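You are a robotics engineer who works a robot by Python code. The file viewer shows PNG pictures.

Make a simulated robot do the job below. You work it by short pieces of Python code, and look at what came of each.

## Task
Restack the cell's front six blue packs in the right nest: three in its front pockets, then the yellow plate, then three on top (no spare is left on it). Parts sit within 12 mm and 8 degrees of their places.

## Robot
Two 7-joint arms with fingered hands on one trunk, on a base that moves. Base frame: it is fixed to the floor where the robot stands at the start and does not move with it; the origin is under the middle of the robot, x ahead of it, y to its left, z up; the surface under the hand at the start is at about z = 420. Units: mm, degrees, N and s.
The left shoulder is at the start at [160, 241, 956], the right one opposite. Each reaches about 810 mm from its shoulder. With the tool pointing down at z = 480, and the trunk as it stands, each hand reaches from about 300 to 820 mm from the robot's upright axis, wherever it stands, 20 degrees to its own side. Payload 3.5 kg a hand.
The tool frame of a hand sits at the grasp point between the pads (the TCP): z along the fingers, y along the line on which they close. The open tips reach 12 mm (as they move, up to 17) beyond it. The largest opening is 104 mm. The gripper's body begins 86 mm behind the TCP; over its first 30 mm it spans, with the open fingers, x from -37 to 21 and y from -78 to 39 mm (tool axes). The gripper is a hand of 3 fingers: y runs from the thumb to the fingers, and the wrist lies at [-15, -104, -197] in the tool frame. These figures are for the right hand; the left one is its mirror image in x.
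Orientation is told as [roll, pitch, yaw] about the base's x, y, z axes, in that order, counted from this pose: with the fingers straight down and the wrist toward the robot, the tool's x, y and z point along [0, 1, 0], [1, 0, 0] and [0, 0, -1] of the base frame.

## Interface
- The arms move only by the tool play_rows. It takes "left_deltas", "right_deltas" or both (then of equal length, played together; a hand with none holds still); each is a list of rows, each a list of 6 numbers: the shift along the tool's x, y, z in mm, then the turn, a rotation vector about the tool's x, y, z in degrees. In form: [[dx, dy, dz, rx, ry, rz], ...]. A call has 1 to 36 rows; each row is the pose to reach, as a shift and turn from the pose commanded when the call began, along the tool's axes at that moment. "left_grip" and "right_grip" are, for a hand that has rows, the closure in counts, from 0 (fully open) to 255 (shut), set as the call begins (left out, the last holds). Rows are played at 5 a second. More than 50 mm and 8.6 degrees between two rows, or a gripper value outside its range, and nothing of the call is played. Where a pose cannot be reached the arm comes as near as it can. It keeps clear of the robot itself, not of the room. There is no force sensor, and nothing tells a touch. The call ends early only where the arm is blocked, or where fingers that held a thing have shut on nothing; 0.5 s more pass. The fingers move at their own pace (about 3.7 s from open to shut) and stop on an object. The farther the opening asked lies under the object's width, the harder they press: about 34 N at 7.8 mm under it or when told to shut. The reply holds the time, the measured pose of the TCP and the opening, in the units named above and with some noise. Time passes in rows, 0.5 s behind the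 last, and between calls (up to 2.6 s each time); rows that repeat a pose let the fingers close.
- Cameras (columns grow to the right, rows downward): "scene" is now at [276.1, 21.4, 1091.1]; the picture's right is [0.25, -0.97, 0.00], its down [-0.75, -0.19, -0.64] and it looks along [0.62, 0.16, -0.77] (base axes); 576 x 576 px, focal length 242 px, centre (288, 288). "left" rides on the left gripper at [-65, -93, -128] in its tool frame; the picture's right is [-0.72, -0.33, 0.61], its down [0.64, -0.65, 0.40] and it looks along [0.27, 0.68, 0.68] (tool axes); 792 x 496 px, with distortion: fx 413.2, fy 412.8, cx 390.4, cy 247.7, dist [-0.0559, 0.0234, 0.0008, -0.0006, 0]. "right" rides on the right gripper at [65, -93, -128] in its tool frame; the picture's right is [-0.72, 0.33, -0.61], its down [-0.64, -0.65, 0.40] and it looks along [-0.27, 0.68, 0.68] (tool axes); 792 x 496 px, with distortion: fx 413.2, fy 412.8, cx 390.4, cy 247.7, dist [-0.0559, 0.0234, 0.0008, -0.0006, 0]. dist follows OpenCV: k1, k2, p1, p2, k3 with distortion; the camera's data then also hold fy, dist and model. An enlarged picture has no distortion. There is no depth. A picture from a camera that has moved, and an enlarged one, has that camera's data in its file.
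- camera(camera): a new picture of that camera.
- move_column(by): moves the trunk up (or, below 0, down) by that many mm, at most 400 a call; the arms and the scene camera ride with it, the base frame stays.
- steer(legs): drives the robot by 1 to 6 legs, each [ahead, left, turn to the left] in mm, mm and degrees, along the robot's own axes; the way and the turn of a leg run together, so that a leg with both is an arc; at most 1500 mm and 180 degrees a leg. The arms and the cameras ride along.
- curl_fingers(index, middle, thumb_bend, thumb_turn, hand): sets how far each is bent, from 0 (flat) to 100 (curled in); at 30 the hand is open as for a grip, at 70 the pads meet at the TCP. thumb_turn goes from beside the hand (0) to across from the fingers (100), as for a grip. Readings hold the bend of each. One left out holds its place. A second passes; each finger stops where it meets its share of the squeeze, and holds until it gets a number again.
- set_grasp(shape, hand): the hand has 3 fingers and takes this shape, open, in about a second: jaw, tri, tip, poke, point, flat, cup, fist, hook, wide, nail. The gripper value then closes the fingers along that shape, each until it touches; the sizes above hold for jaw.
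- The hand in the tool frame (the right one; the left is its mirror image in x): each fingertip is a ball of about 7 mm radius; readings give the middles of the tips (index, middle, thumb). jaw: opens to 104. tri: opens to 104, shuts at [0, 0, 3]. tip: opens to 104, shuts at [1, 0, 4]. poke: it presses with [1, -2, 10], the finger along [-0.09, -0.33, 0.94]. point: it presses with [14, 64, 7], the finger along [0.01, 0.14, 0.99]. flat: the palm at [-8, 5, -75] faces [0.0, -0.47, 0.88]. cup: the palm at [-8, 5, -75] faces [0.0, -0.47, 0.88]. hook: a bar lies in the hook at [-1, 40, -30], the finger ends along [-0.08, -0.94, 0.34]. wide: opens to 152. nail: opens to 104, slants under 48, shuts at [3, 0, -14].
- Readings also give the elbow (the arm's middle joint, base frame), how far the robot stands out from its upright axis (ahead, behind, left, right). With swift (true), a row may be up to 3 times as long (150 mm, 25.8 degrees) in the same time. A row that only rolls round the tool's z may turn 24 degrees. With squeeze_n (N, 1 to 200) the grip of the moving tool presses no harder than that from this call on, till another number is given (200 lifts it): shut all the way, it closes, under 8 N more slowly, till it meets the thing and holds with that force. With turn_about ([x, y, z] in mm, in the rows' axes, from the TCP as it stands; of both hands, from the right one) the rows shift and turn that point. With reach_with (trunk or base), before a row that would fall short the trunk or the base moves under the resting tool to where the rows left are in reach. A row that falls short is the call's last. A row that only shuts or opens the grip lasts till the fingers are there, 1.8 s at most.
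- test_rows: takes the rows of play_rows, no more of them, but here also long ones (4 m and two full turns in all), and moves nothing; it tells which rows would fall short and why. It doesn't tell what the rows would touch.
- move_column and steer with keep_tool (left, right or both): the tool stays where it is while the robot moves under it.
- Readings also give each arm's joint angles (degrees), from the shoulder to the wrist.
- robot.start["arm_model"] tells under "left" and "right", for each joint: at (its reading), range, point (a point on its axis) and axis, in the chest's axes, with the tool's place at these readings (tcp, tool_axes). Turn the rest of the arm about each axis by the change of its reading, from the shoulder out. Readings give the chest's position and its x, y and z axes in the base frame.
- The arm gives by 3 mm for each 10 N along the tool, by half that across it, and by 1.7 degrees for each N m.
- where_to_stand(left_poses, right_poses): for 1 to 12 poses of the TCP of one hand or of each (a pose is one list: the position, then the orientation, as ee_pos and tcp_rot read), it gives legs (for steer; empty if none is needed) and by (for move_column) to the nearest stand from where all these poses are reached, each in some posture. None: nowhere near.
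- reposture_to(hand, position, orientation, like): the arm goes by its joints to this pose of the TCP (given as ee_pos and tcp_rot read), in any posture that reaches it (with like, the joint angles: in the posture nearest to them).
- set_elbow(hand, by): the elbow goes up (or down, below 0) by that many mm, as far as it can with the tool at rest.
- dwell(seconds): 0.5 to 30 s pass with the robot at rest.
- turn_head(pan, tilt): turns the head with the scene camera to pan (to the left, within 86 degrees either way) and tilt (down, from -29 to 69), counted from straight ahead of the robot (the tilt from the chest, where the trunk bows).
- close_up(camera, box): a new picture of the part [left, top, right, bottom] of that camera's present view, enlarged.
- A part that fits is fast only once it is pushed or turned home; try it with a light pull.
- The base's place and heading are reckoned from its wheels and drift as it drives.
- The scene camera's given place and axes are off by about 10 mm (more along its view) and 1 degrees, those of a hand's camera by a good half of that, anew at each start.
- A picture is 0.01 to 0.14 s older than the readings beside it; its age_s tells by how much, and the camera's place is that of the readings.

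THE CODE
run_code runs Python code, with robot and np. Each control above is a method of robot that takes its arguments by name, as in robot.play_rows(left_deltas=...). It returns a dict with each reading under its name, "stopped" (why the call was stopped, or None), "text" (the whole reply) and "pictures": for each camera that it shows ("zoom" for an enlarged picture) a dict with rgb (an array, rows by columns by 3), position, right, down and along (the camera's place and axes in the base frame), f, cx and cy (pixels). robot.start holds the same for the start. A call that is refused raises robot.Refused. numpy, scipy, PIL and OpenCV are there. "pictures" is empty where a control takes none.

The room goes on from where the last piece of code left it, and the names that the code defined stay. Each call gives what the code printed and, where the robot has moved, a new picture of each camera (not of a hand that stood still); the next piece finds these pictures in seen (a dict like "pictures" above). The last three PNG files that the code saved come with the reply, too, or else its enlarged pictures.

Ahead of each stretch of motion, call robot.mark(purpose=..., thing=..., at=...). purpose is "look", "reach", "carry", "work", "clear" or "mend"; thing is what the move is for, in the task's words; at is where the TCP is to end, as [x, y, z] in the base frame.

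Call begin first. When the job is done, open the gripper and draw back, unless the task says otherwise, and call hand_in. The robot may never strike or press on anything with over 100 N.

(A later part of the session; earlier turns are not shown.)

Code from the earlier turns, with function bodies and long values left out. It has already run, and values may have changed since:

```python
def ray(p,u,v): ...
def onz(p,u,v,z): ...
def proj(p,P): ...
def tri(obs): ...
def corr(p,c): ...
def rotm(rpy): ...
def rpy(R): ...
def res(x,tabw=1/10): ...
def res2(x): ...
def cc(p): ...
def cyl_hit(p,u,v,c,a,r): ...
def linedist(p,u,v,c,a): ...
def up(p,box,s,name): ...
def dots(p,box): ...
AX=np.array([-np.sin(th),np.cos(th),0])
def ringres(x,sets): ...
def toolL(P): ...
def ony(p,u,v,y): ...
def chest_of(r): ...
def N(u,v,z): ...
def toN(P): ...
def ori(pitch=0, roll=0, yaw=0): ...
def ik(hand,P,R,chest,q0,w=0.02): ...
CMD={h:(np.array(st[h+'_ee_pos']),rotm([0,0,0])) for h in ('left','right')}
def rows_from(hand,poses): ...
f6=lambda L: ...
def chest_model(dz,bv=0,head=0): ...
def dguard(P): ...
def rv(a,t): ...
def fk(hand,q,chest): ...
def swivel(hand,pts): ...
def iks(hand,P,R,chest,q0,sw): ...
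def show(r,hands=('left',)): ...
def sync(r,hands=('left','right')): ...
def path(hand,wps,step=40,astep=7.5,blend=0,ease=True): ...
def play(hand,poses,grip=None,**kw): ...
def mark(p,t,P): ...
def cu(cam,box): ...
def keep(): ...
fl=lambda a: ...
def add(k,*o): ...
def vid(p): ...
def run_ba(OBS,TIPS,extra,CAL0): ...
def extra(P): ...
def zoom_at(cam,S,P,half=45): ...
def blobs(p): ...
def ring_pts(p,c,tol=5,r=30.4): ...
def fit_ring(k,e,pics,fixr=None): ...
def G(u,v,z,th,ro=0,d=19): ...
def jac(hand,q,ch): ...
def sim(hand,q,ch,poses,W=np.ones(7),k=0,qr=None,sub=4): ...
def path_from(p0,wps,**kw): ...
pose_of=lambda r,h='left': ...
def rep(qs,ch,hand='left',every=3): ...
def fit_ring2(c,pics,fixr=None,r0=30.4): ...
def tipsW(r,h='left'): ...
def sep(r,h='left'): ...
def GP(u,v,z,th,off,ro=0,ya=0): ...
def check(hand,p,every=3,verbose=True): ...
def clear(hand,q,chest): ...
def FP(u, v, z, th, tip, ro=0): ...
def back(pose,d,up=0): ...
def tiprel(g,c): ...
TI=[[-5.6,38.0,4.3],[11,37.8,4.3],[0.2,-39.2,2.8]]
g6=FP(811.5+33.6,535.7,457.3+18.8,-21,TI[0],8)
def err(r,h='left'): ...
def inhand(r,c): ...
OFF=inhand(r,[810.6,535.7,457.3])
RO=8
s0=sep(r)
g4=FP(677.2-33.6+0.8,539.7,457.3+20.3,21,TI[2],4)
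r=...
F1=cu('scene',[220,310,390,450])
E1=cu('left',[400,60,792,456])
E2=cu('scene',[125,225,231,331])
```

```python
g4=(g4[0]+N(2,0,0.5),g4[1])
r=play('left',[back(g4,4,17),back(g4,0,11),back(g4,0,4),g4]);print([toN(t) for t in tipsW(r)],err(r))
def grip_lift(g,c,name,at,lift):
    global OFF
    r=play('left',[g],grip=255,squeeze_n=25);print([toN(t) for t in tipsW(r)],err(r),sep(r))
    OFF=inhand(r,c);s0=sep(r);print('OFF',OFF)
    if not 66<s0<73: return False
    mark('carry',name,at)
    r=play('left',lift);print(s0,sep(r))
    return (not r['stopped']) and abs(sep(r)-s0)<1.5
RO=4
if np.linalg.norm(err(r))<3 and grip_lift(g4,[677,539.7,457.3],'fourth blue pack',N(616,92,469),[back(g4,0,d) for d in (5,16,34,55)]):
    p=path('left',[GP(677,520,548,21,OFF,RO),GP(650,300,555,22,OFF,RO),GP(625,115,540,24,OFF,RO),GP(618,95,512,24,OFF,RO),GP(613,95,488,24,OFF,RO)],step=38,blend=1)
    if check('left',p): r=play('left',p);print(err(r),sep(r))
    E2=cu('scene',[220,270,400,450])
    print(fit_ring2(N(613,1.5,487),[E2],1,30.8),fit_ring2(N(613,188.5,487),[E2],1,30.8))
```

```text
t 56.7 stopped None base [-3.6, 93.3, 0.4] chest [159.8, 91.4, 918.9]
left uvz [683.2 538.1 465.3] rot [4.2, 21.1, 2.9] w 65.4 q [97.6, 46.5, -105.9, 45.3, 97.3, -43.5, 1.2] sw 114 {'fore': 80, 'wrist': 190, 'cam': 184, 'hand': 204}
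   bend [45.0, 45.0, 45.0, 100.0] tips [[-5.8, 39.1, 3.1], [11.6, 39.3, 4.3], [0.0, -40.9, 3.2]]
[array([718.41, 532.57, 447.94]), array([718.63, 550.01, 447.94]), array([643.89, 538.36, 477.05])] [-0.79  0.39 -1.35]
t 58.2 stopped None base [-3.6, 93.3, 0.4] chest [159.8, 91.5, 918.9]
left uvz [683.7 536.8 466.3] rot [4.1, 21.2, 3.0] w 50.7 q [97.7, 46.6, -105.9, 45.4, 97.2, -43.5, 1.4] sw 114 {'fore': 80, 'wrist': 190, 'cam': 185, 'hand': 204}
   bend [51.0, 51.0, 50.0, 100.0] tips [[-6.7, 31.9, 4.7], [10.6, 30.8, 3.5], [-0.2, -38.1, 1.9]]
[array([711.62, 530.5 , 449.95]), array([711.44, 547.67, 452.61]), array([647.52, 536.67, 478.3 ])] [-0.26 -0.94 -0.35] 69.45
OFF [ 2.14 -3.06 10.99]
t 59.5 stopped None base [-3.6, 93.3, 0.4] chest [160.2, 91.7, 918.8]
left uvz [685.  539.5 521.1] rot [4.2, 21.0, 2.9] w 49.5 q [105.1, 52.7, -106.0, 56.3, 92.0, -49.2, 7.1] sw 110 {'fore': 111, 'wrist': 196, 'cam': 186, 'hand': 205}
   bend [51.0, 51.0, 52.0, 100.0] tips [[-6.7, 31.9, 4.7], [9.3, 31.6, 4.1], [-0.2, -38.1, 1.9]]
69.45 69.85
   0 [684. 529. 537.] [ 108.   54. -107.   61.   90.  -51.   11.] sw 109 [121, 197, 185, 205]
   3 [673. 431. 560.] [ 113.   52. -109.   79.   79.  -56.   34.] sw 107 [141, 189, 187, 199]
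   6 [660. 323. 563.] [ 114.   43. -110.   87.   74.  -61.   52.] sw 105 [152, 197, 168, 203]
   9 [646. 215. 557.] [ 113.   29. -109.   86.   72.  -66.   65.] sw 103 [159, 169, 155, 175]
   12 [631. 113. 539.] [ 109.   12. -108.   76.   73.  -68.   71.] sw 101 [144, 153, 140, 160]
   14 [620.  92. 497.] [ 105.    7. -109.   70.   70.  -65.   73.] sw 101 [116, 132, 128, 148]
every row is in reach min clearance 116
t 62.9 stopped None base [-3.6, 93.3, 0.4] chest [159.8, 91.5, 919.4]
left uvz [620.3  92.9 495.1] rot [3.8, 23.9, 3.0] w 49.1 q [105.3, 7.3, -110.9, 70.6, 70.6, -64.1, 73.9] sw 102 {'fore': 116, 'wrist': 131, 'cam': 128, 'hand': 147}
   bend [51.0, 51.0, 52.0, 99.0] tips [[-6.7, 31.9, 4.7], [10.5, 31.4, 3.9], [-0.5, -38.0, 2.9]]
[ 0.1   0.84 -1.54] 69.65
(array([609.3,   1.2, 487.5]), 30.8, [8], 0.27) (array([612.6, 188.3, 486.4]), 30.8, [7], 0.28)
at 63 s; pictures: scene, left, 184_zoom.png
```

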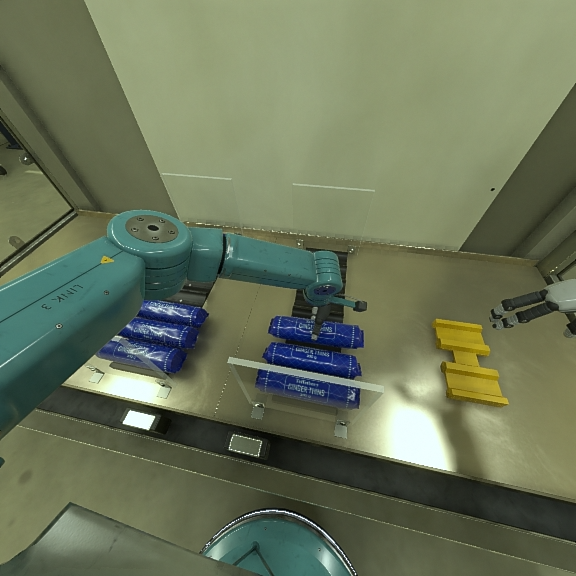

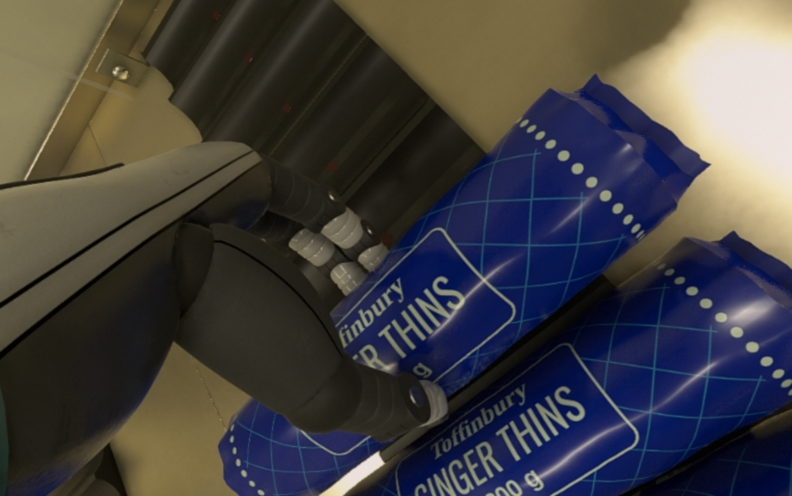

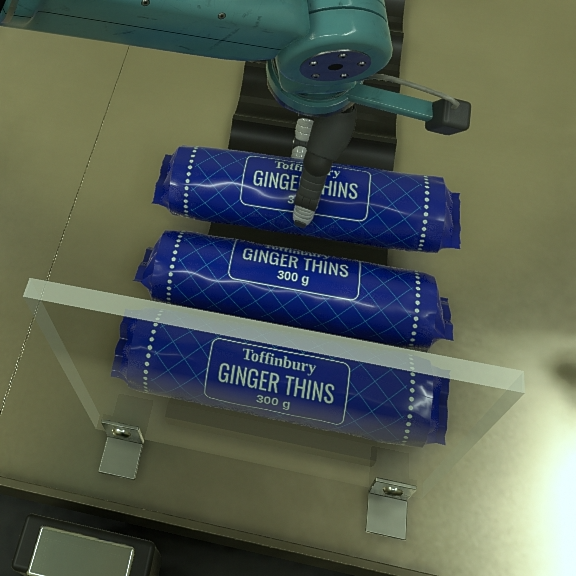

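```python
r=play('left',[GP(612.3,95,z,24,OFF,RO,1) for z in (482,472,465,461.5)]);print([toN(t) for t in tipsW(r)],err(r))
if np.linalg.norm(err(r))<4:
    mark('clear','fourth blue pack',back(CMD['left'],45)[0])
    r=play('left',[CMD['left']],grip=98);print([toN(t) for t in tipsW(r)],err(r))
ch=chest_of(r)
for ya in (90,-90):
  for dv in (0,-60,-110):
    c2=(ch[0]+AX*dv,ch[1])
    for P in (N(632,-303,440),N(543,95,500)):
      for sw in (50,80):
        q0=np.array([80,35,-40,60,-100,95,90. if ya>0 else -70])
        q,e=iks('right',P,ori(0,0,ya),c2,q0,sw);print(ya,dv,toN(P).round(),sw,q.round(),round(e,1),list(clear('right',q,c2).values()))
print(robot.test_rows(right_deltas=rows_from('right',[(N(632,-303,520),ori(0,0,90)),(N(632,-303,440),ori(0,0,90)),(N(620,-290,560),ori(0,0,90)),(N(543,95,560),ori(0,0,90)),(N(543,95,500),ori(0,0,90))]))['text'])
for dv in (0,-60,-110):
    c2=(ch[0]+AX*dv,ch[1])
    for nm,g in (('p3',GP(610,535,457.3,21,[2,-2,11],4)),('p2',GP(543,535,457.3,21,[2,-2,11],0)),('p1',GP(476.3,537,457.3,28,[2,-2,15],0)),('t1',GP(476.3,95,530,28,[2,-2,11],0))):
        for sw in (100,120):
            q,e=iks('left',*g,c2,np.array([100,50,-100,70,70,-50,30.]),sw);print(dv,nm,sw,q.round(),round(e,1),list(clear('left',q,c2).values()))
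```

```text
t 63.9 stopped None base [-3.6, 93.3, 0.4] chest [159.8, 91.5, 919.4]
left uvz [619.9  91.7 469.8] rot [3.8, 23.8, 3.8] w 49.1 q [101.9, 5.9, -111.3, 66.5, 68.9, -62.1, 73.6] sw 102 {'fore': 101, 'wrist': 125, 'cam': 128, 'hand': 146}
   bend [51.0, 52.0, 52.0, 99.0] tips [[-6.7, 31.9, 4.7], [10.5, 31.4, 3.9], [-0.5, -38.0, 2.9]]
[array([647.14,  85.71, 452.23]), array([647.2 , 102.82, 454.2 ]), array([583.99,  90.78, 482.46])] [ 0.39 -0.57 -0.34]
t 65.0 stopped None base [-3.6, 93.3, 0.4] chest [159.7, 92.0, 917.4]
left uvz [619.9  91.6 469.9] rot [3.8, 23.8, 3.8] w 66.3 q [101.8, 5.9, -111.3, 66.4, 68.9, -62.1, 73.6] sw 102 {'fore': 99, 'wrist': 125, 'cam': 128, 'hand': 146}
   bend [45.0, 46.0, 44.0, 99.0] tips [[-7.3, 38.7, 3.9], [11.9, 38.1, 4.2], [-0.6, -43.0, 2.9]]
[array([653.68,  85.06, 450.28]), array([653.22, 104.23, 451.41]), array([579.41,  90.51, 484.57])] [ 0.38 -0.67 -0.24]
90 0 [ 632. -303.  440.] 50 [  82.   23.  -10.   11. -124.   84.   57.] 12.5 [235, 379, 364, 322]
90 0 [ 632. -303.  440.] 80 [  82.   24.  -18.   11. -117.   83.   57.] 12.5 [238, 379, 364, 322]
90 0 [543.  95. 500.] 50 [  69.   15.  -62.   85. -114.   65.  139.] 0.0 [50, 76, 22, 86]
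90 0 [543.  95. 500.] 80 [ 89.  20. -91.  85. -96.  45. 146.] 0.0 [69, 76, 22, 86]
90 -60 [ 632. -303.  440.] 50 [ 80.  23. -38.  21. -97.  81.  68.] 0.0 [290, 393, 377, 333]
90 -60 [ 632. -303.  440.] 80 [ 84.  26. -70.  21. -68.  76.  67.] 0.0 [308, 393, 377, 333]
90 -60 [543.  95. 500.] 50 [  73.    6.  -67.   78. -115.   62.  143.] 0.0 [57, 76, 22, 86]
90 -60 [543.  95. 500.] 80 [ 91.   9. -94.  78. -96.  43. 150.] 0.0 [73, 76, 22, 86]
90 -110 [ 632. -303.  440.] 50 [ 73.  24. -39.  39. -98.  79.  81.] 0.0 [339, 390, 377, 333]
90 -110 [ 632. -303.  440.] 80 [ 82.  30. -71.  39. -69.  68.  79.] 0.0 [360, 390, 377, 333]
90 -110 [543.  95. 500.] 50 [  75.   -2.  -71.   69. -115.   59.  145.] 0.0 [60, 76, 22, 86]
90 -110 [543.  95. 500.] 80 [ 92.  -0. -96.  69. -95.  42. 150.] 0.0 [74, 76, 22, 86]
-90 0 [ 632. -303.  440.] 50 [  69.   28.  -55.   63. -164.   94.  -64.] 0.4 [191, 204, 302, 241]
-90 0 [ 632. -303.  440.] 80 [  79.   32.  -77.   63. -147.   90.  -54.] 0.0 [200, 204, 302, 241]
-90 0 [543.  95. 500.] 50 [  84.  -19.  -87.   51. -137.  115.  -23.] 1.1 [12, 50, 157, 59]
-90 0 [543.  95. 500.] 80 [  91.  -19. -100.   51. -120.  110.  -18.] 0.0 [34, 51, 156, 58]
-90 -60 [ 632. -303.  440.] 50 [  70.   22.  -58.   64. -164.   99.  -59.] 0.3 [202, 204, 302, 241]
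-90 -60 [ 632. -303.  440.] 80 [  82.   26.  -82.   64. -144.   94.  -48.] 0.0 [208, 205, 302, 241]
-90 -60 [543.  95. 500.] 50 [  84.  -23.  -87.   49. -137.  111.  -22.] 23.5 [13, 38, 143, 45]
-90 -60 [543.  95. 500.] 80 [  87.  -23.  -93.   49. -129.  108.  -19.] 23.5 [24, 39, 143, 45]
-90 -110 [ 632. -303.  440.] 50 [  72.   16.  -61.   62. -164.  102.  -55.] 0.2 [206, 204, 302, 241]
-90 -110 [ 632. -303.  440.] 80 [  84.   20.  -86.   62. -142.   96.  -43.] 0.0 [211, 205, 302, 241]
-90 -110 [543.  95. 500.] 50 [  85.  -23.  -89.   53. -134.  106.  -18.] 51.2 [18, 29, 131, 33]
-90 -110 [543.  95. 500.] 80 [  87.  -23.  -91.   53. -130.  104.  -17.] 51.2 [23, 30, 132, 34]
right hand would fall short: row 2, 5 (row 2: the arm is stretched; short by 48.0 mm and 0.0 degrees; the last pose is in reach with the trunk moved by 100.0 mm; with reach_with the robot looks for a place from which the rows are in reach)
right fingertips at the last pose, as now bent (base frame): [[528.0, 181.0, 495.0], [545.0, 183.0, 494.0], [540.0, 64.0, 496.0]]
0 p3 100 [ 81.  62. -81.  74.  71. -49.  18.] 0.0 [36, 113, 116, 136]
0 p3 120 [ 105.   61. -118.   74.   84.  -37.   22.] 0.0 [64, 111, 116, 136]
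0 p2 100 [ 59.  73. -60.  89.  67. -49.  22.] 0.0 [6, 45, 51, 68]
0 p2 120 [ 105.   73. -119.   89.   76.  -35.   29.] 0.0 [24, 43, 51, 68]
0 p1 100 [ 36.  76. -38.  97.  67. -56.  22.] 0.0 [-7, 9, 8, 25]
0 p1 120 [ 106.   79. -120.   97.   75.  -41.   29.] 0.0 [3, 7, 8, 25]
0 t1 100 [ 110.   17. -111.  108.   67.  -71.  101.] 0.0 [66, 47, 13, 28]
0 t1 120 [ 124.    9. -127.  108.   75.  -56.  107.] 0.0 [75, 47, 13, 28]
-60 p3 100 [ 79.  63. -76.  62.  79. -48.   2.] 0.0 [33, 121, 116, 136]
-60 p3 120 [ 100.   62. -112.   62.   96.  -38.    3.] 0.0 [57, 121, 116, 136]
-60 p2 100 [ 54.  73. -52.  78.  77. -48.   6.] 0.0 [4, 53, 51, 68]
-60 p2 120 [  97.   75. -110.   78.   90.  -35.    8.] 0.0 [21, 52, 51, 68]
-60 p1 100 [ 29.  76. -28.  86.  74. -55.   7.] 0.0 [-8, 17, 8, 25]
-60 p1 120 [  94.   82. -107.   86.   87.  -41.   10.] 0.0 [1, 15, 8, 25]
-60 t1 100 [ 110.   28. -112.  115.   63.  -71.   97.] 0.0 [65, 47, 13, 28]
-60 t1 120 [ 125.   20. -130.  115.   70.  -55.  105.] 0.0 [75, 47, 13, 28]
-110 p3 100 [ 80.  60. -75.  47.  89. -48. -14.] 0.0 [33, 116, 116, 136]
-110 p3 120 [  95.   60. -107.   47.  108.  -40.  -16.] 0.0 [52, 115, 116, 136]
-110 p2 100 [ 56.  71. -52.  66.  86. -48.  -9.] 0.0 [4, 51, 51, 68]
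-110 p2 120 [  90.   74. -102.   66.  103.  -37.  -10.] 0.0 [18, 50, 51, 68]
-110 p1 100 [ 32.  75. -28.  75.  81. -55.  -6.] 0.0 [-8, 17, 8, 25]
-110 p1 120 [ 82.  81. -94.  75.  97. -43.  -6.] 0.0 [0, 17, 8, 25]
-110 t1 100 [ 109.   38. -112.  120.   61.  -71.   92.] 0.0 [64, 47, 13, 28]
-110 t1 120 [ 126.   29. -132.  120.   66.  -55.  101.] 0.0 [74, 47, 13, 28]
at 65 s; pictures: scene, left
```

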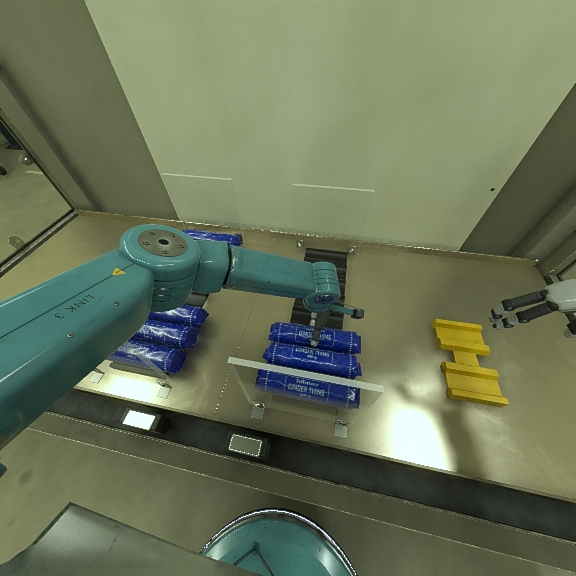

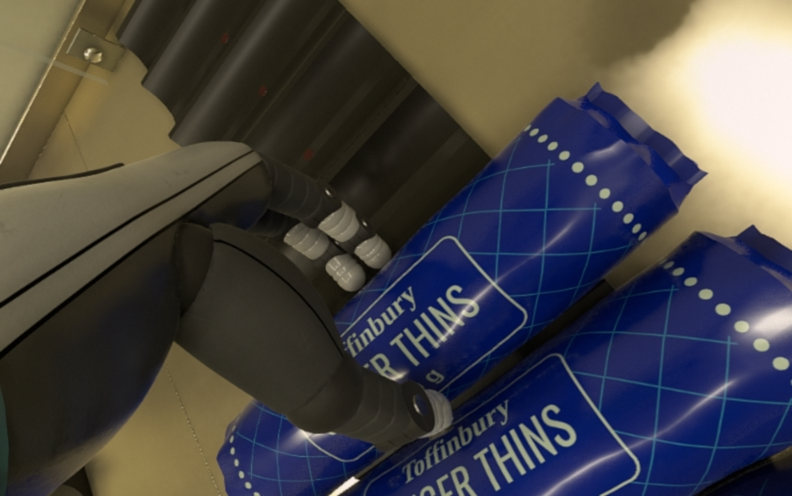

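```python
TI=[[-5.8,39.1,3.3],[11.6,39.2,4.3],[0,-41.2,3.1]]
g3=FP(610.3-33.6+1.0,536,457.3+20.8,21,TI[2],4)
p=path('left',[back(CMD['left'],45),(N(645,150,560),ori(23,4)),back(g3,40,65)],blend=.9)
if check('left',p):
    mark('reach','third blue pack',p[-1][0])
    r=play('left',p)
    mark('reach','yellow plate',N(632,-303,440))
    r=robot.steer(legs=[[6,-120,0]],keep_tool='both');show(r,('left','right'));print(err(r),err(r,'right'))
    sync(r)
F1=cu('scene',[170,280,340,450]);F2=cu('scene',[385,285,505,405]);F3=cu('right',[70,280,400,496])
for u in (476.5,543.5,610.5): print(fit_ring2(N(u,1.5,457.5),[F1],1,30.8),fit_ring2(N(u,188.5,457.5),[F1],1,30.8))
```

```text
0 [627.  91. 488.] [ 104.    6. -110.   66.   71.  -64.   72.] sw 101 [113, 136, 137, 155]
   3 [644. 164. 557.] [ 113.   21. -108.   82.   73.  -67.   69.] sw 103 [161, 169, 154, 174]
   6 [640. 279. 563.] [ 115.   39. -111.   92.   72.  -64.   61.] sw 105 [152, 176, 149, 177]
   9 [636. 395. 565.] [ 117.   55. -112.   93.   74.  -59.   46.] sw 106 [139, 160, 168, 166]
   12 [632. 512. 568.] [ 117.   66. -112.   84.   81.  -54.   24.] sw 108 [128, 159, 140, 160]
   13 [632. 531. 568.] [ 116.   67. -112.   82.   83.  -54.   20.] sw 108 [127, 159, 140, 160]
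every row is in reach min clearance 113
t 68.5 stopped None base [-3.6, 93.3, 0.4] chest [159.7, 92.1, 917.5]
left uvz [631.6 532.7 567. ] rot [3.7, 21.2, 2.8] w 64.7 q [116.3, 66.5, -112.6, 80.8, 84.4, -52.8, 19.3] sw 108 {'fore': 126, 'wrist': 159, 'cam': 140, 'hand': 159}
   bend [45.0, 45.0, 45.0, 99.0] tips [[-7.3, 38.7, 3.9], [11.9, 38.1, 4.2], [-0.6, -39.7, 2.6]]
t 71.7 stopped None base [2.6, -25.6, -0.0] chest [167.0, -29.7, 919.1]
left uvz [631.3 532.8 567.1] rot [3.9, 21.2, 2.9] w 64.7 q [108.7, 66.0, -105.0, 54.3, 100.6, -53.5, -12.1] sw 109 {'fore': 120, 'wrist': 166, 'cam': 140, 'hand': 160}
   bend [45.0, 45.0, 45.0, 99.0] tips [[-7.3, 38.7, 3.9], [11.9, 38.1, 4.2], [-0.6, -39.7, 2.6]]
right uvz [ 601.5 -299.   655.4] rot [-0.1, 0.0, 92.8] w 104.0 q [84.8, 47.7, -50.6, 85.2, -79.6, 84.7, 117.1] sw 66 {'fore': 412, 'wrist': 408, 'cam': 378, 'hand': 322}
   bend [30.0, 30.0, 30.0, 97.0] tips [[6.1, 58.3, 3.1], [-10.7, 58.3, 4.1], [0.7, -59.1, 2.2]]
[-0.3   1.6  -1.37] [ 1.79  1.71 -1.3 ]
(array([478.7,   2.8, 457.9]), 30.8, [8], 0.51) (array([475.5, 190.1, 457.6]), 30.8, [6], 0.23)
(array([547.7,   0.9, 458.3]), 30.8, [8], 0.31) (array([542. , 188.2, 457.6]), 30.8, [7], 0.1)
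(array([620.9,   1.5, 458. ]), 30.8, [8], 0.11) (array([608.3, 188.8, 458. ]), 30.8, [9], 0.16)
at 72 s; pictures: scene, left, 193_zoom.png, 194_zoom.png, 195_zoom.png
```

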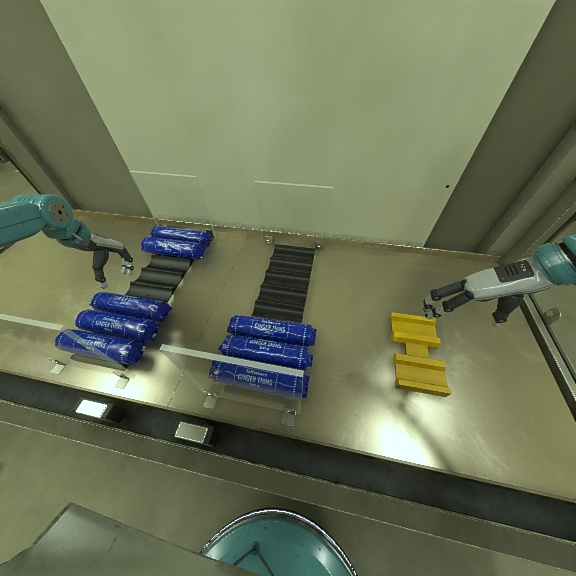

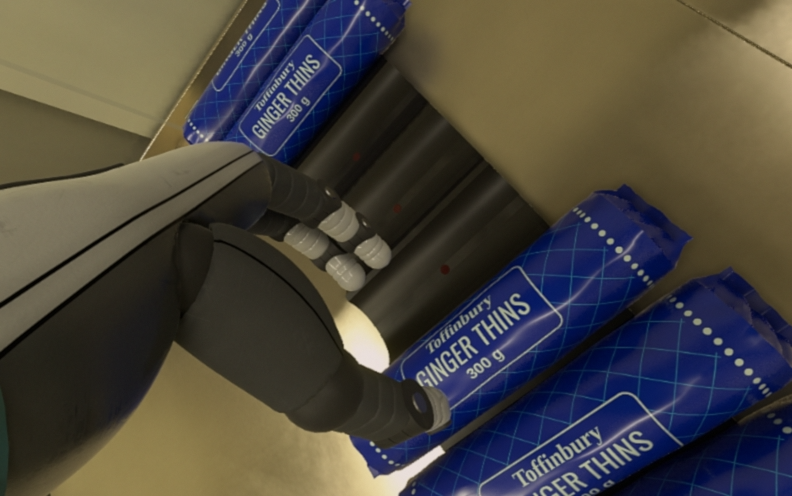

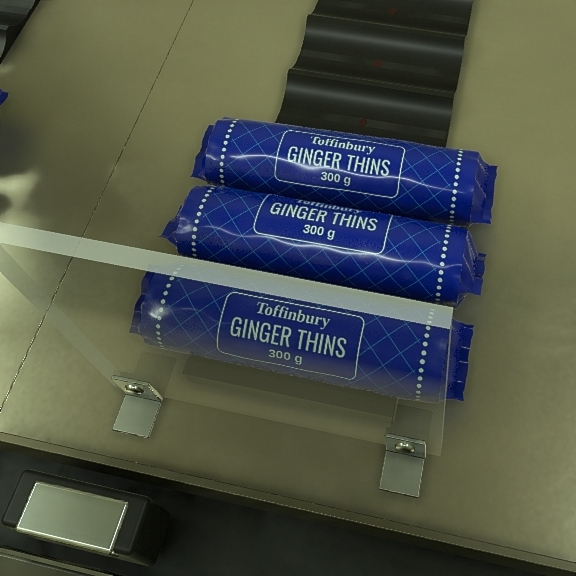

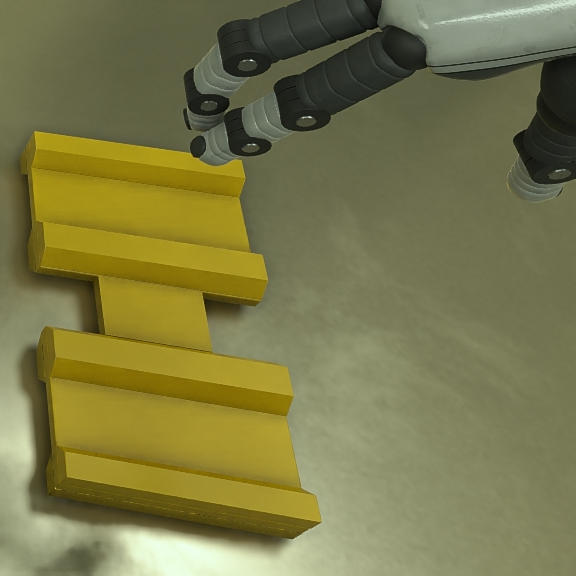

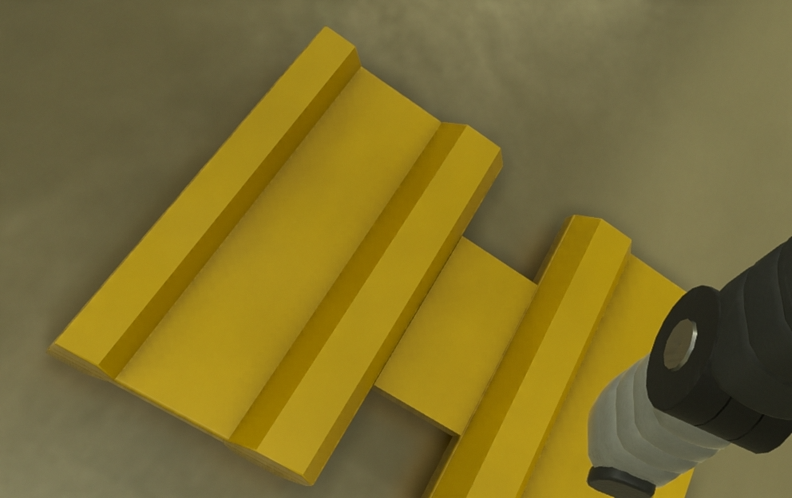

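```python
for nm,a,b in [('far-left',(100,277),(537,283)),('far-right',(203,292),(459,434)),('pA',(66,480),(326,27)),('pB',(320,522),(53,345)),('pC',(55,357),(466,124)),('p1',(45,250),(600,218))]:
    X,e=tri([(cc(F2),*a),(cc(F3),*b)]);print(nm,toN(X).round(1),e)
print([toN(onz(cc(F3),u,v,438)).round(1) for u,v in [(464,237),(537,283),(374,385),(459,434),(361,67),(441,122),(116,377),(231,439)]])
def sil_u(p,u,v,z,far=True,r=31):
    o,d=ray(cc(p),u,v);o=toN(o);d=toN(d);t=(z-o[2])/d[2];X=o+t*d
    s=abs(d[2])/np.hypot(d[0],d[2]);return round(X[0]-(r/s if far else -r/s),1),round(X[1])
F4=cu('scene',[218,300,324,406])
F5=cu('right',[210,0,490,230])
```

```text
far-left [ 649.9 -273.3  439.7] [1.0, 1.0]
far-right [ 651.3 -329.6  438.4] [0.5, 0.5]
pA [ 527.  -242.1  447. ] [1.3, 1.3]
pB [ 528.8 -362.9  446.1] [0.0, 0.0]
pC [ 591.1 -241.5  448.6] [0.4, 0.4]
p1 [ 657.6 -241.2  447.8] [1.6, 1.6]
[array([ 616.9, -273.2,  438. ]), array([ 651.6, -272.3,  438. ]), array([ 616.7, -329.8,  438. ]), array([ 651.9, -329.3,  438. ]), array([ 547.6, -242.2,  438. ]), array([ 584.8, -241.7,  438. ]), array([ 548.4, -361.5,  438. ]), array([ 586.9, -361.3,  438. ])]
at 72 s; pictures: 197_zoom.png, 198_zoom.png
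```

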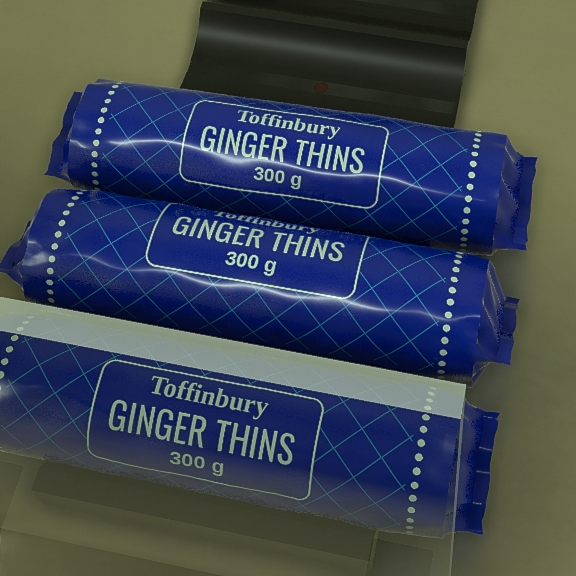

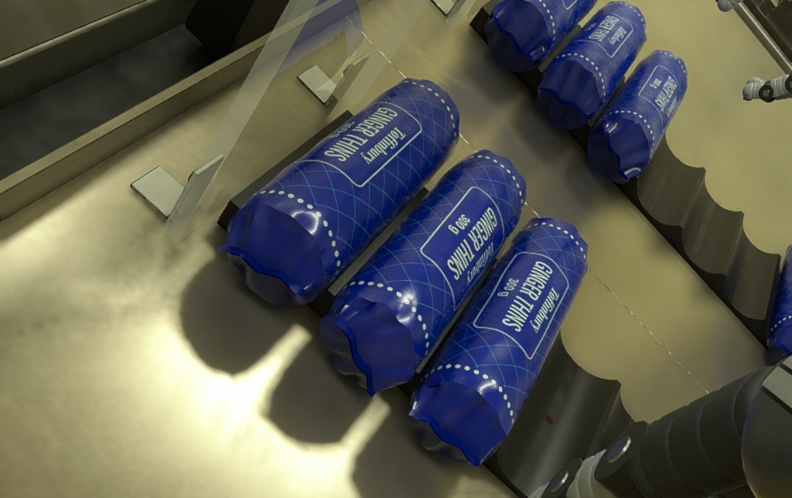

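```python
print([sil_u(F4,u,v,457.5) for u,v in [(130,83),(465,130),(90,191),(450,249)]])
for u in (476.5,543.5,610.5): print(fit_ring2(N(u,1.5,457.5),[F5,F4],1,30.8))
gp=(N(630.8,-301,438.6),ori(0,0,90.4))
p=path('right',[back(gp,0,70),back(gp,0,28)],blend=.9)
qs=sim('right',r['right_joint angles'],chest_of(r),p+[gp]);rep(qs[-1:],chest_of(r),'right')
if check('right',p+[gp]):
    mark('reach','yellow plate',gp[0])
    r=play('right',p,grip=82);print([toN(t) for t in tipsW(r,'right')],err(r,'right'))
    F3=cu('right',[250,170,620,450]);F2=cu('scene',[380,295,486,401])
```

```text
[(np.float64(605.0), 192), (np.float64(609.3), 10), (np.float64(540.7), 192), (np.float64(543.3), 7)]
(array([476.8,   2.5, 457.8]), 30.8, [8, 9], 0.12)
(array([545.7,   0.7, 458.9]), 30.8, [6, 9], 0.59)
(array([617.5,   1.1, 463.5]), 30.8, [4, 10], 0.99)
   0 [ 631. -301.  439.] [ 76.  27. -55.  41. -84.  72.  83.] sw 65 [359, 388, 375, 331]
   0 [ 605. -299.  637.] [ 83.  47. -51.  83. -80.  83. 115.] sw 66 [406, 401, 374, 320]
   3 [ 627. -301.  524.] [ 78.  37. -54.  64. -84.  77.  99.] sw 66 [384, 387, 374, 329]
   6 [ 631. -301.  439.] [ 76.  27. -55.  41. -84.  72.  83.] sw 65 [359, 388, 375, 331]
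every row is in reach min clearance 320
t 73.3 stopped None base [2.6, -25.7, -0.0] chest [167.0, -29.9, 919.1]
right uvz [ 629.1 -300.6  466.2] rot [0.3, -0.2, 93.3] w 68.3 q [76.4, 31.1, -55.3, 49.7, -84.3, 73.7, 88.4] sw 66 {'fore': 370, 'wrist': 388, 'cam': 376, 'hand': 331}
   bend [43.0, 43.0, 45.0, 99.0] tips [[5.9, 41.8, 3.4], [-10.5, 41.6, 3.3], [0.4, -43.1, 3.3]]
[array([ 622.89, -258.84,  462.98]), array([ 639.29, -258.93,  462.99]), array([ 628.98, -343.7 ,  462.75])] [-1.7   0.39 -0.4 ]
at 73 s; pictures: scene, right, 201_zoom.png, 202_zoom.png
```

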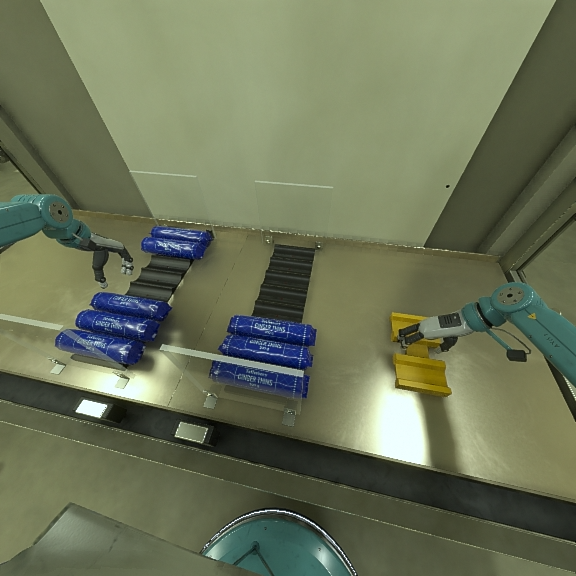

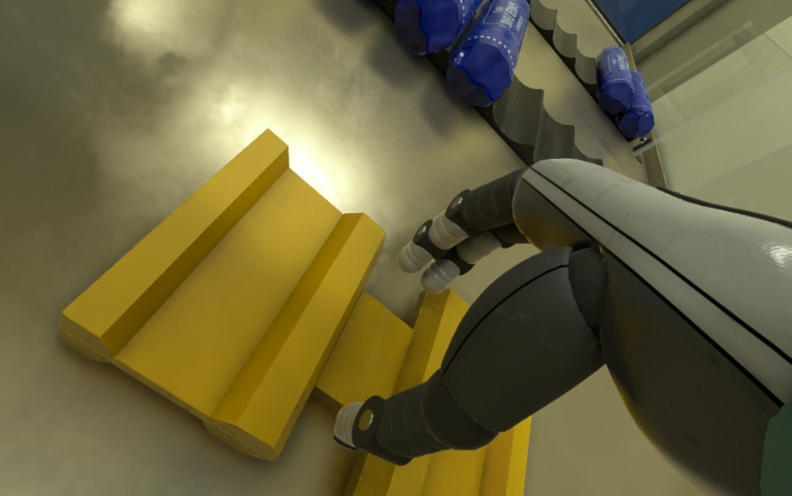

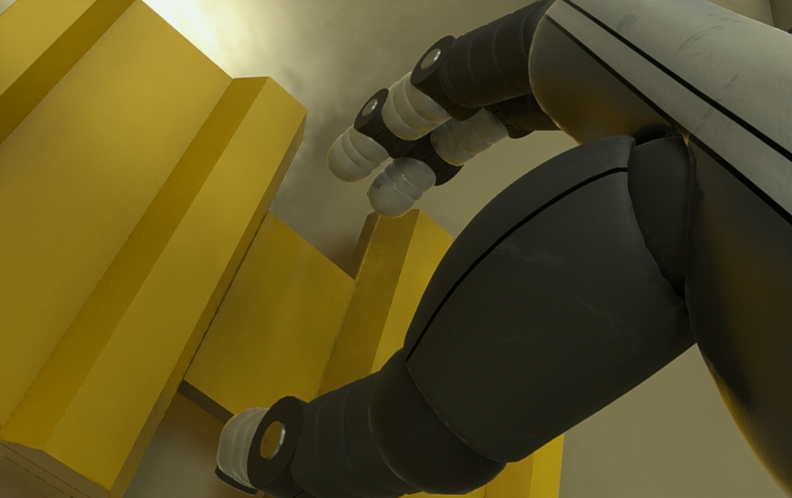

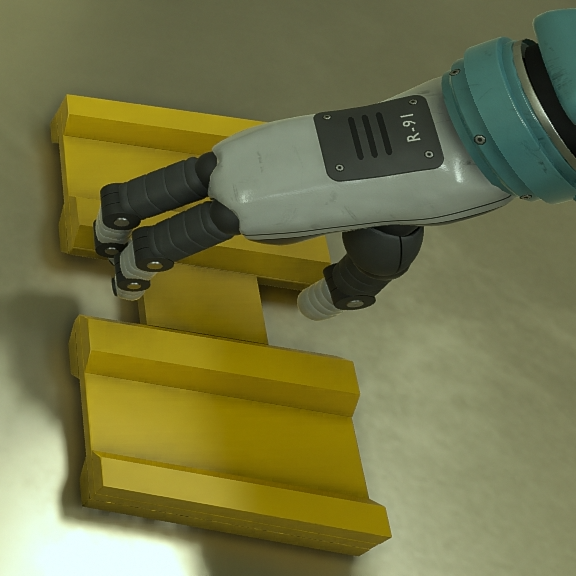

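```python
for nm,a,b in [('index',(127,289),(349,160)),('middle',(107,257),(389,196)),('thumb',(314,305),(243,449)),('pC',(91,350),(269,77)),('pC2',(88,319),(306,109)),('pD',(360,395),(47,451)),('pD2',(353,360),(110,492)),('p1',(78,224),(416,209))]:
    X,e=tri([(cc(F2),*a),(cc(F3),*b)]);print(nm,toN(X).round(1),e)
print([toN(onz(cc(F3),u,v,438)).round(1) for u,v in [(269,211),(356,280),(185,379)]])
print(proj(cc(F3),tipsW(r,'right')),proj(cc(F2),tipsW(r,'right')))
X=onz(cc(F3),185,379,438);print([(z,proj(cc(F3),X-[0,0,z])) for z in (5,6,7,8)])
```

```text
index [ 621.1 -257.8  460.3] [1.2, 1.2]
middle [ 640.7 -252.2  454.4] [1.8, 1.8]
thumb [ 627.6 -343.5  459.7] [0.2, 0.2]
pC [ 591.  -242.3  449.1] [0.5, 0.5]
pC2 [ 606.4 -242.   449.4] [0.3, 0.3]
pD [ 592.7 -361.7  448.8] [1.2, 1.2]
pD2 [ 608.6 -361.7  449.5] [0.4, 0.4]
p1 [ 657.9 -241.3  448.4] [0.3, 0.3]
[array([ 615.7, -273.1,  438. ]), array([ 651.7, -272.2,  438. ]), array([ 616.4, -329.1,  438. ])]
[[354.56 161.65]
 [393.94 196.96]
 [255.91 452.24]] [[130.95 280.73]
 [127.83 250.06]
 [316.86 300.14]]
[(5, array([175.26, 382.57])), (6, array([173.37, 383.26])), (7, array([171.48, 383.95])), (8, array([169.61, 384.63]))]
at 73 s; pictures: none, as the robot has not moved
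```

```python
gp=(N(633.3,-301,439.2),gp[1])
r=play('right',[back(gp,0,d) for d in (21,11,4,0)]);print([toN(t) for t in tipsW(r,'right')],err(r,'right'))
if abs(err(r,'right')[2])<2:
    r=play('right',[gp],grip=255,squeeze_n=14);print([toN(t) for t in tipsW(r,'right')],err(r,'right'),sep(r,'right'))
F3=cu('right',[250,170,620,450]);F2=cu('scene',[380,295,486,401])
```

```text
t 74.3 stopped None base [2.6, -25.7, -0.0] chest [167.0, -29.9, 919.1]
right uvz [ 632.3 -300.6  440.1] rot [0.3, -0.2, 93.3] w 68.3 q [76.9, 26.4, -55.4, 39.3, -84.1, 72.8, 81.8] sw 65 {'fore': 357, 'wrist': 390, 'cam': 377, 'hand': 333}
   bend [43.0, 43.0, 45.0, 99.0] tips [[5.9, 41.8, 3.4], [-10.5, 41.6, 3.3], [0.4, -43.1, 3.3]]
[array([ 626.09, -258.81,  436.88]), array([ 642.49, -258.89,  436.89]), array([ 632.19, -343.67,  436.65])] [-1.    0.43  0.9 ]
t 75.8 stopped None base [2.6, -25.7, -0.0] chest [167.0, -30.0, 919.1]
right uvz [ 631.2 -301.3  438.6] rot [0.3, -0.1, 93.3] w 49.7 q [76.9, 26.5, -55.4, 39.4, -84.1, 72.8, 81.8] sw 65 {'fore': 357, 'wrist': 391, 'cam': 377, 'hand': 333}
   bend [51.0, 50.0, 51.0, 100.0] tips [[6.1, 32.6, 3.7], [-10.3, 32.1, 3.2], [0.3, -34.4, 2.9]]
[array([ 624.82, -268.76,  434.99]), array([ 641.22, -269.14,  435.4 ]), array([ 631.09, -335.71,  435.64])] [-2.14 -0.32 -0.6 ] 66.75
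at 76 s; pictures: scene, right, 206_zoom.png, 207_zoom.png
```

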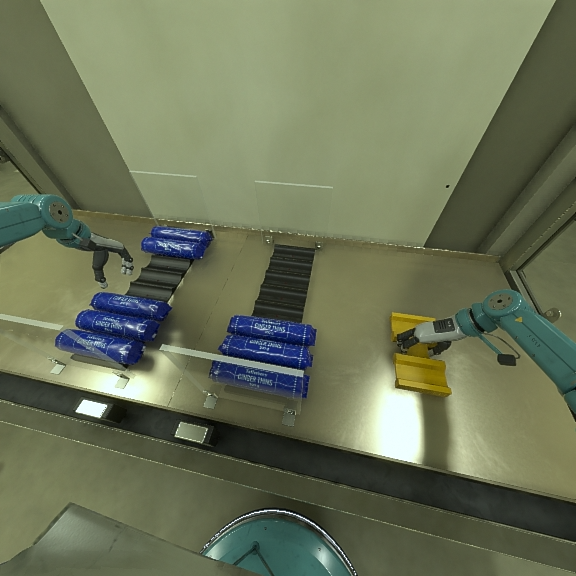

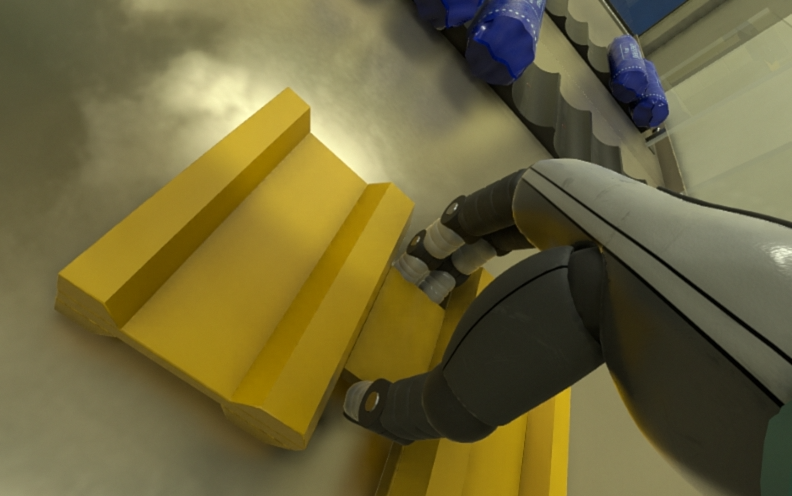

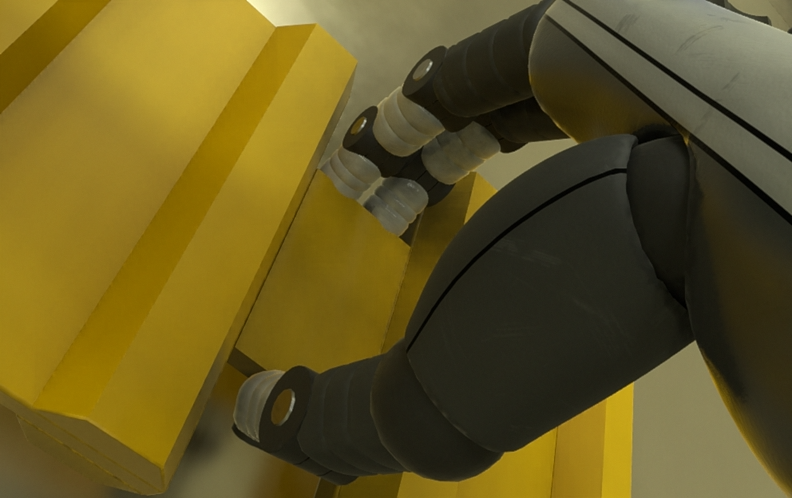

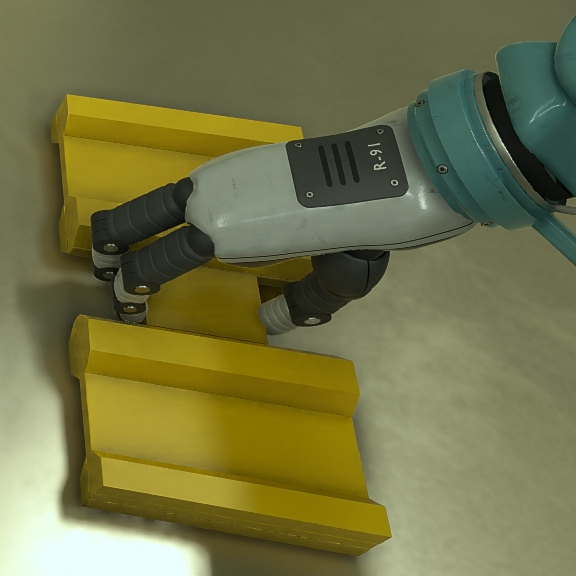

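```python
s0=sep(r,'right')
mark('carry','yellow plate',N(543.5,95,500))
r=play('right',[back(gp,0,d) for d in (5,14,28,45)]);print(s0,sep(r,'right'))
if not r['stopped'] and abs(sep(r,'right')-s0)<1.5:
    Rp=ori(0,0,89.8)
    p=path('right',[(N(622,-260,545),gp[1]),(N(585,-20,555),Rp),(N(565,90,548),Rp),(N(553,95,527),Rp)],step=36,blend=1)
    qs=sim('right',r['right_joint angles'],chest_of(r),p+[(N(543.5,95,500),Rp)]);rep(qs[-1:],chest_of(r),'right')
    if check('right',p+[(N(543.5,95,500),Rp)]):
        r=play('right',p);print(err(r,'right'),sep(r,'right'))
F3=cu('right',[0,30,620,496]);F2=cu('scene',[180,270,340,430])
```

```text
t 77.1 stopped None base [2.6, -25.7, -0.0] chest [167.3, -30.0, 919.0]
right uvz [ 632.7 -299.9  483.9] rot [0.3, -0.1, 93.3] w 49.7 q [77.5, 32.5, -55.4, 52.7, -84.2, 74.8, 91.1] sw 66 {'fore': 374, 'wrist': 389, 'cam': 377, 'hand': 333}
   bend [51.0, 51.0, 51.0, 100.0] tips [[6.1, 32.6, 3.7], [-10.3, 32.1, 3.2], [0.3, -34.4, 2.9]]
66.75 66.75
   0 [543.  95. 500.] [  77.   -4.  -73.   66. -114.   57.  146.] sw 52 [62, 76, 22, 86]
   0 [ 631. -291.  499.] [ 77.  34. -56.  59. -85.  74.  96.] sw 66 [372, 379, 366, 323]
   3 [ 615. -213.  547.] [ 79.  34. -58.  77. -89.  72. 116.] sw 64 [316, 309, 287, 251]
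   6 [ 599. -109.  551.] [ 80.  25. -62.  82. -97.  68. 130.] sw 61 [231, 220, 186, 172]
   9 [582.  -6. 554.] [  81.   12.  -67.   79. -105.   65.  142.] sw 57 [154, 148, 94, 125]
   12 [561.  90. 540.] [  81.   -3.  -71.   68. -111.   61.  147.] sw 53 [89, 104, 40, 104]
   14 [543.  95. 500.] [  77.   -4.  -73.   66. -114.   57.  146.] sw 52 [62, 76, 22, 86]
every row is in reach min clearance 22
t 80.4 stopped None base [2.6, -25.7, -0.0] chest [164.6, -28.7, 918.1]
right uvz [552.2  96.3 527.1] rot [0.3, 0.1, 92.9] w 49.7 q [83.0, -2.9, -76.8, 67.3, -108.1, 56.6, 148.0] sw 59 {'fore': 78, 'wrist': 90, 'cam': 30, 'hand': 94}
   bend [51.0, 51.0, 51.0, 100.0] tips [[6.1, 32.6, 3.7], [-10.3, 32.1, 3.2], [0.3, -34.4, 2.9]]
[-0.82  1.29  0.1 ] 66.75
at 80 s; pictures: scene, right, 212_zoom.png, 213_zoom.png
```

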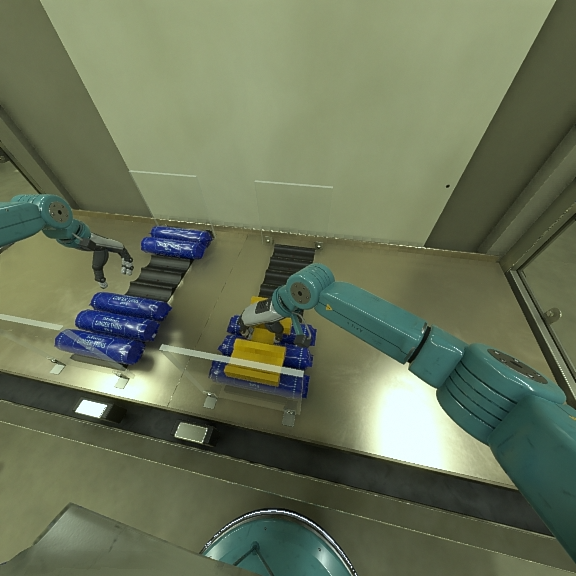

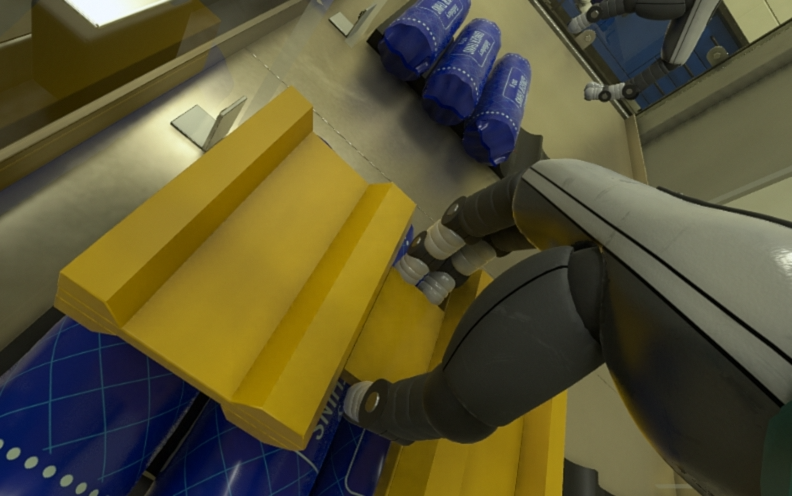

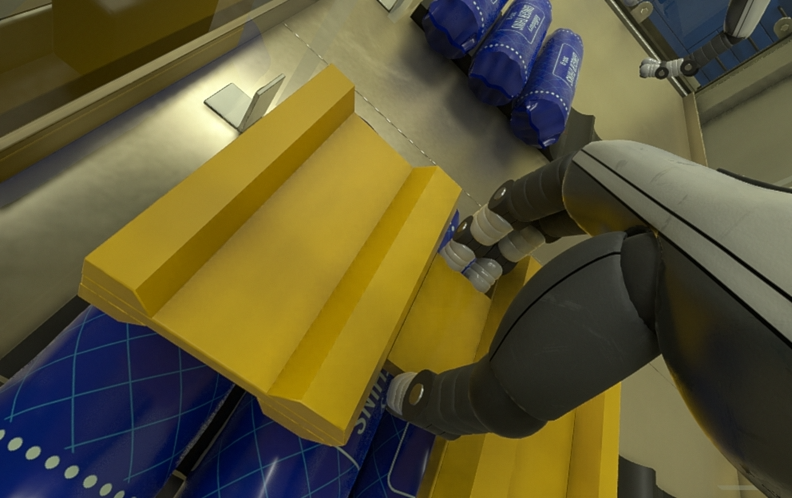

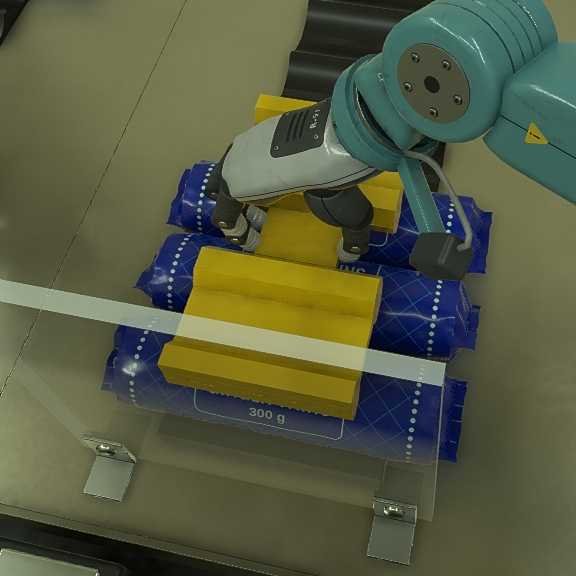

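```python
Xs=[]
for nm,a,b in [('pA',(159,366),(333,64)),('pB',(356,402),(84,261)),('pC2',(201,247),(462,190)),('pD2',(383,277),(347,430))]:
    X,e=tri([(cc(F2),*a),(cc(F3),*b)]);print(nm,toN(X).round(1),e);Xs.append(toN(X))
cu_=(Xs[0][0]+Xs[1][0])/2+105.7;cv_=np.mean(Xs,0)[1];print('plate centre',cu_,cv_)
if abs(cu_-553.5)<3 and abs(cv_-95)<3:
    gq=(N(543,95,500),Rp)
    r=play('right',[(N(548,95,522),Rp),(N(543.5,95,513),Rp),back(gq,0,5),gq]);print(err(r,'right'),sep(r,'right'))
    mark('clear','yellow plate',N(560,-250,660))
    r=play('right',[gq],grip=90);print(err(r,'right'),sep(r,'right'))
F2=cu('scene',[180,270,340,430])
```

```text
pA [448.8 153.9 541. ] [0.7, 0.7]
pB [449.1  33.4 544.4] [0.6, 0.6]
pC2 [529.3 155.7 537.4] [0.0, 0.0]
pD2 [523.4  31.9 552.6] [0.4, 0.4]
plate centre 554.613336130823 93.72508661896464
t 81.6 stopped None base [2.6, -25.7, -0.0] chest [164.4, -28.7, 918.6]
right uvz [541.2  95.7 499.5] rot [0.3, 0.0, 92.9] w 49.7 q [84.4, -2.3, -85.0, 66.1, -103.7, 49.4, 148.5] sw 66 {'fore': 67, 'wrist': 74, 'cam': 20, 'hand': 84}
   bend [51.0, 51.0, 51.0, 100.0] tips [[6.1, 32.6, 3.7], [-10.3, 32.1, 3.2], [0.3, -34.4, 2.9]]
[-1.76  0.74 -0.5 ] 66.75
t 82.8 stopped None base [2.6, -25.7, -0.0] chest [164.6, -28.7, 920.0]
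right uvz [541.3  95.7 499.7] rot [0.3, 0.0, 92.9] w 67.8 q [84.4, -2.3, -85.0, 66.0, -103.7, 49.4, 148.5] sw 67 {'fore': 68, 'wrist': 75, 'cam': 21, 'hand': 85}
   bend [44.0, 44.0, 44.0, 99.0] tips [[5.2, 39.8, 4.0], [-11.6, 40.6, 3.8], [0.1, -42.9, 2.9]]
[-1.66  0.73 -0.3 ] 83.1
at 83 s; pictures: scene, right, 217_zoom.png
```

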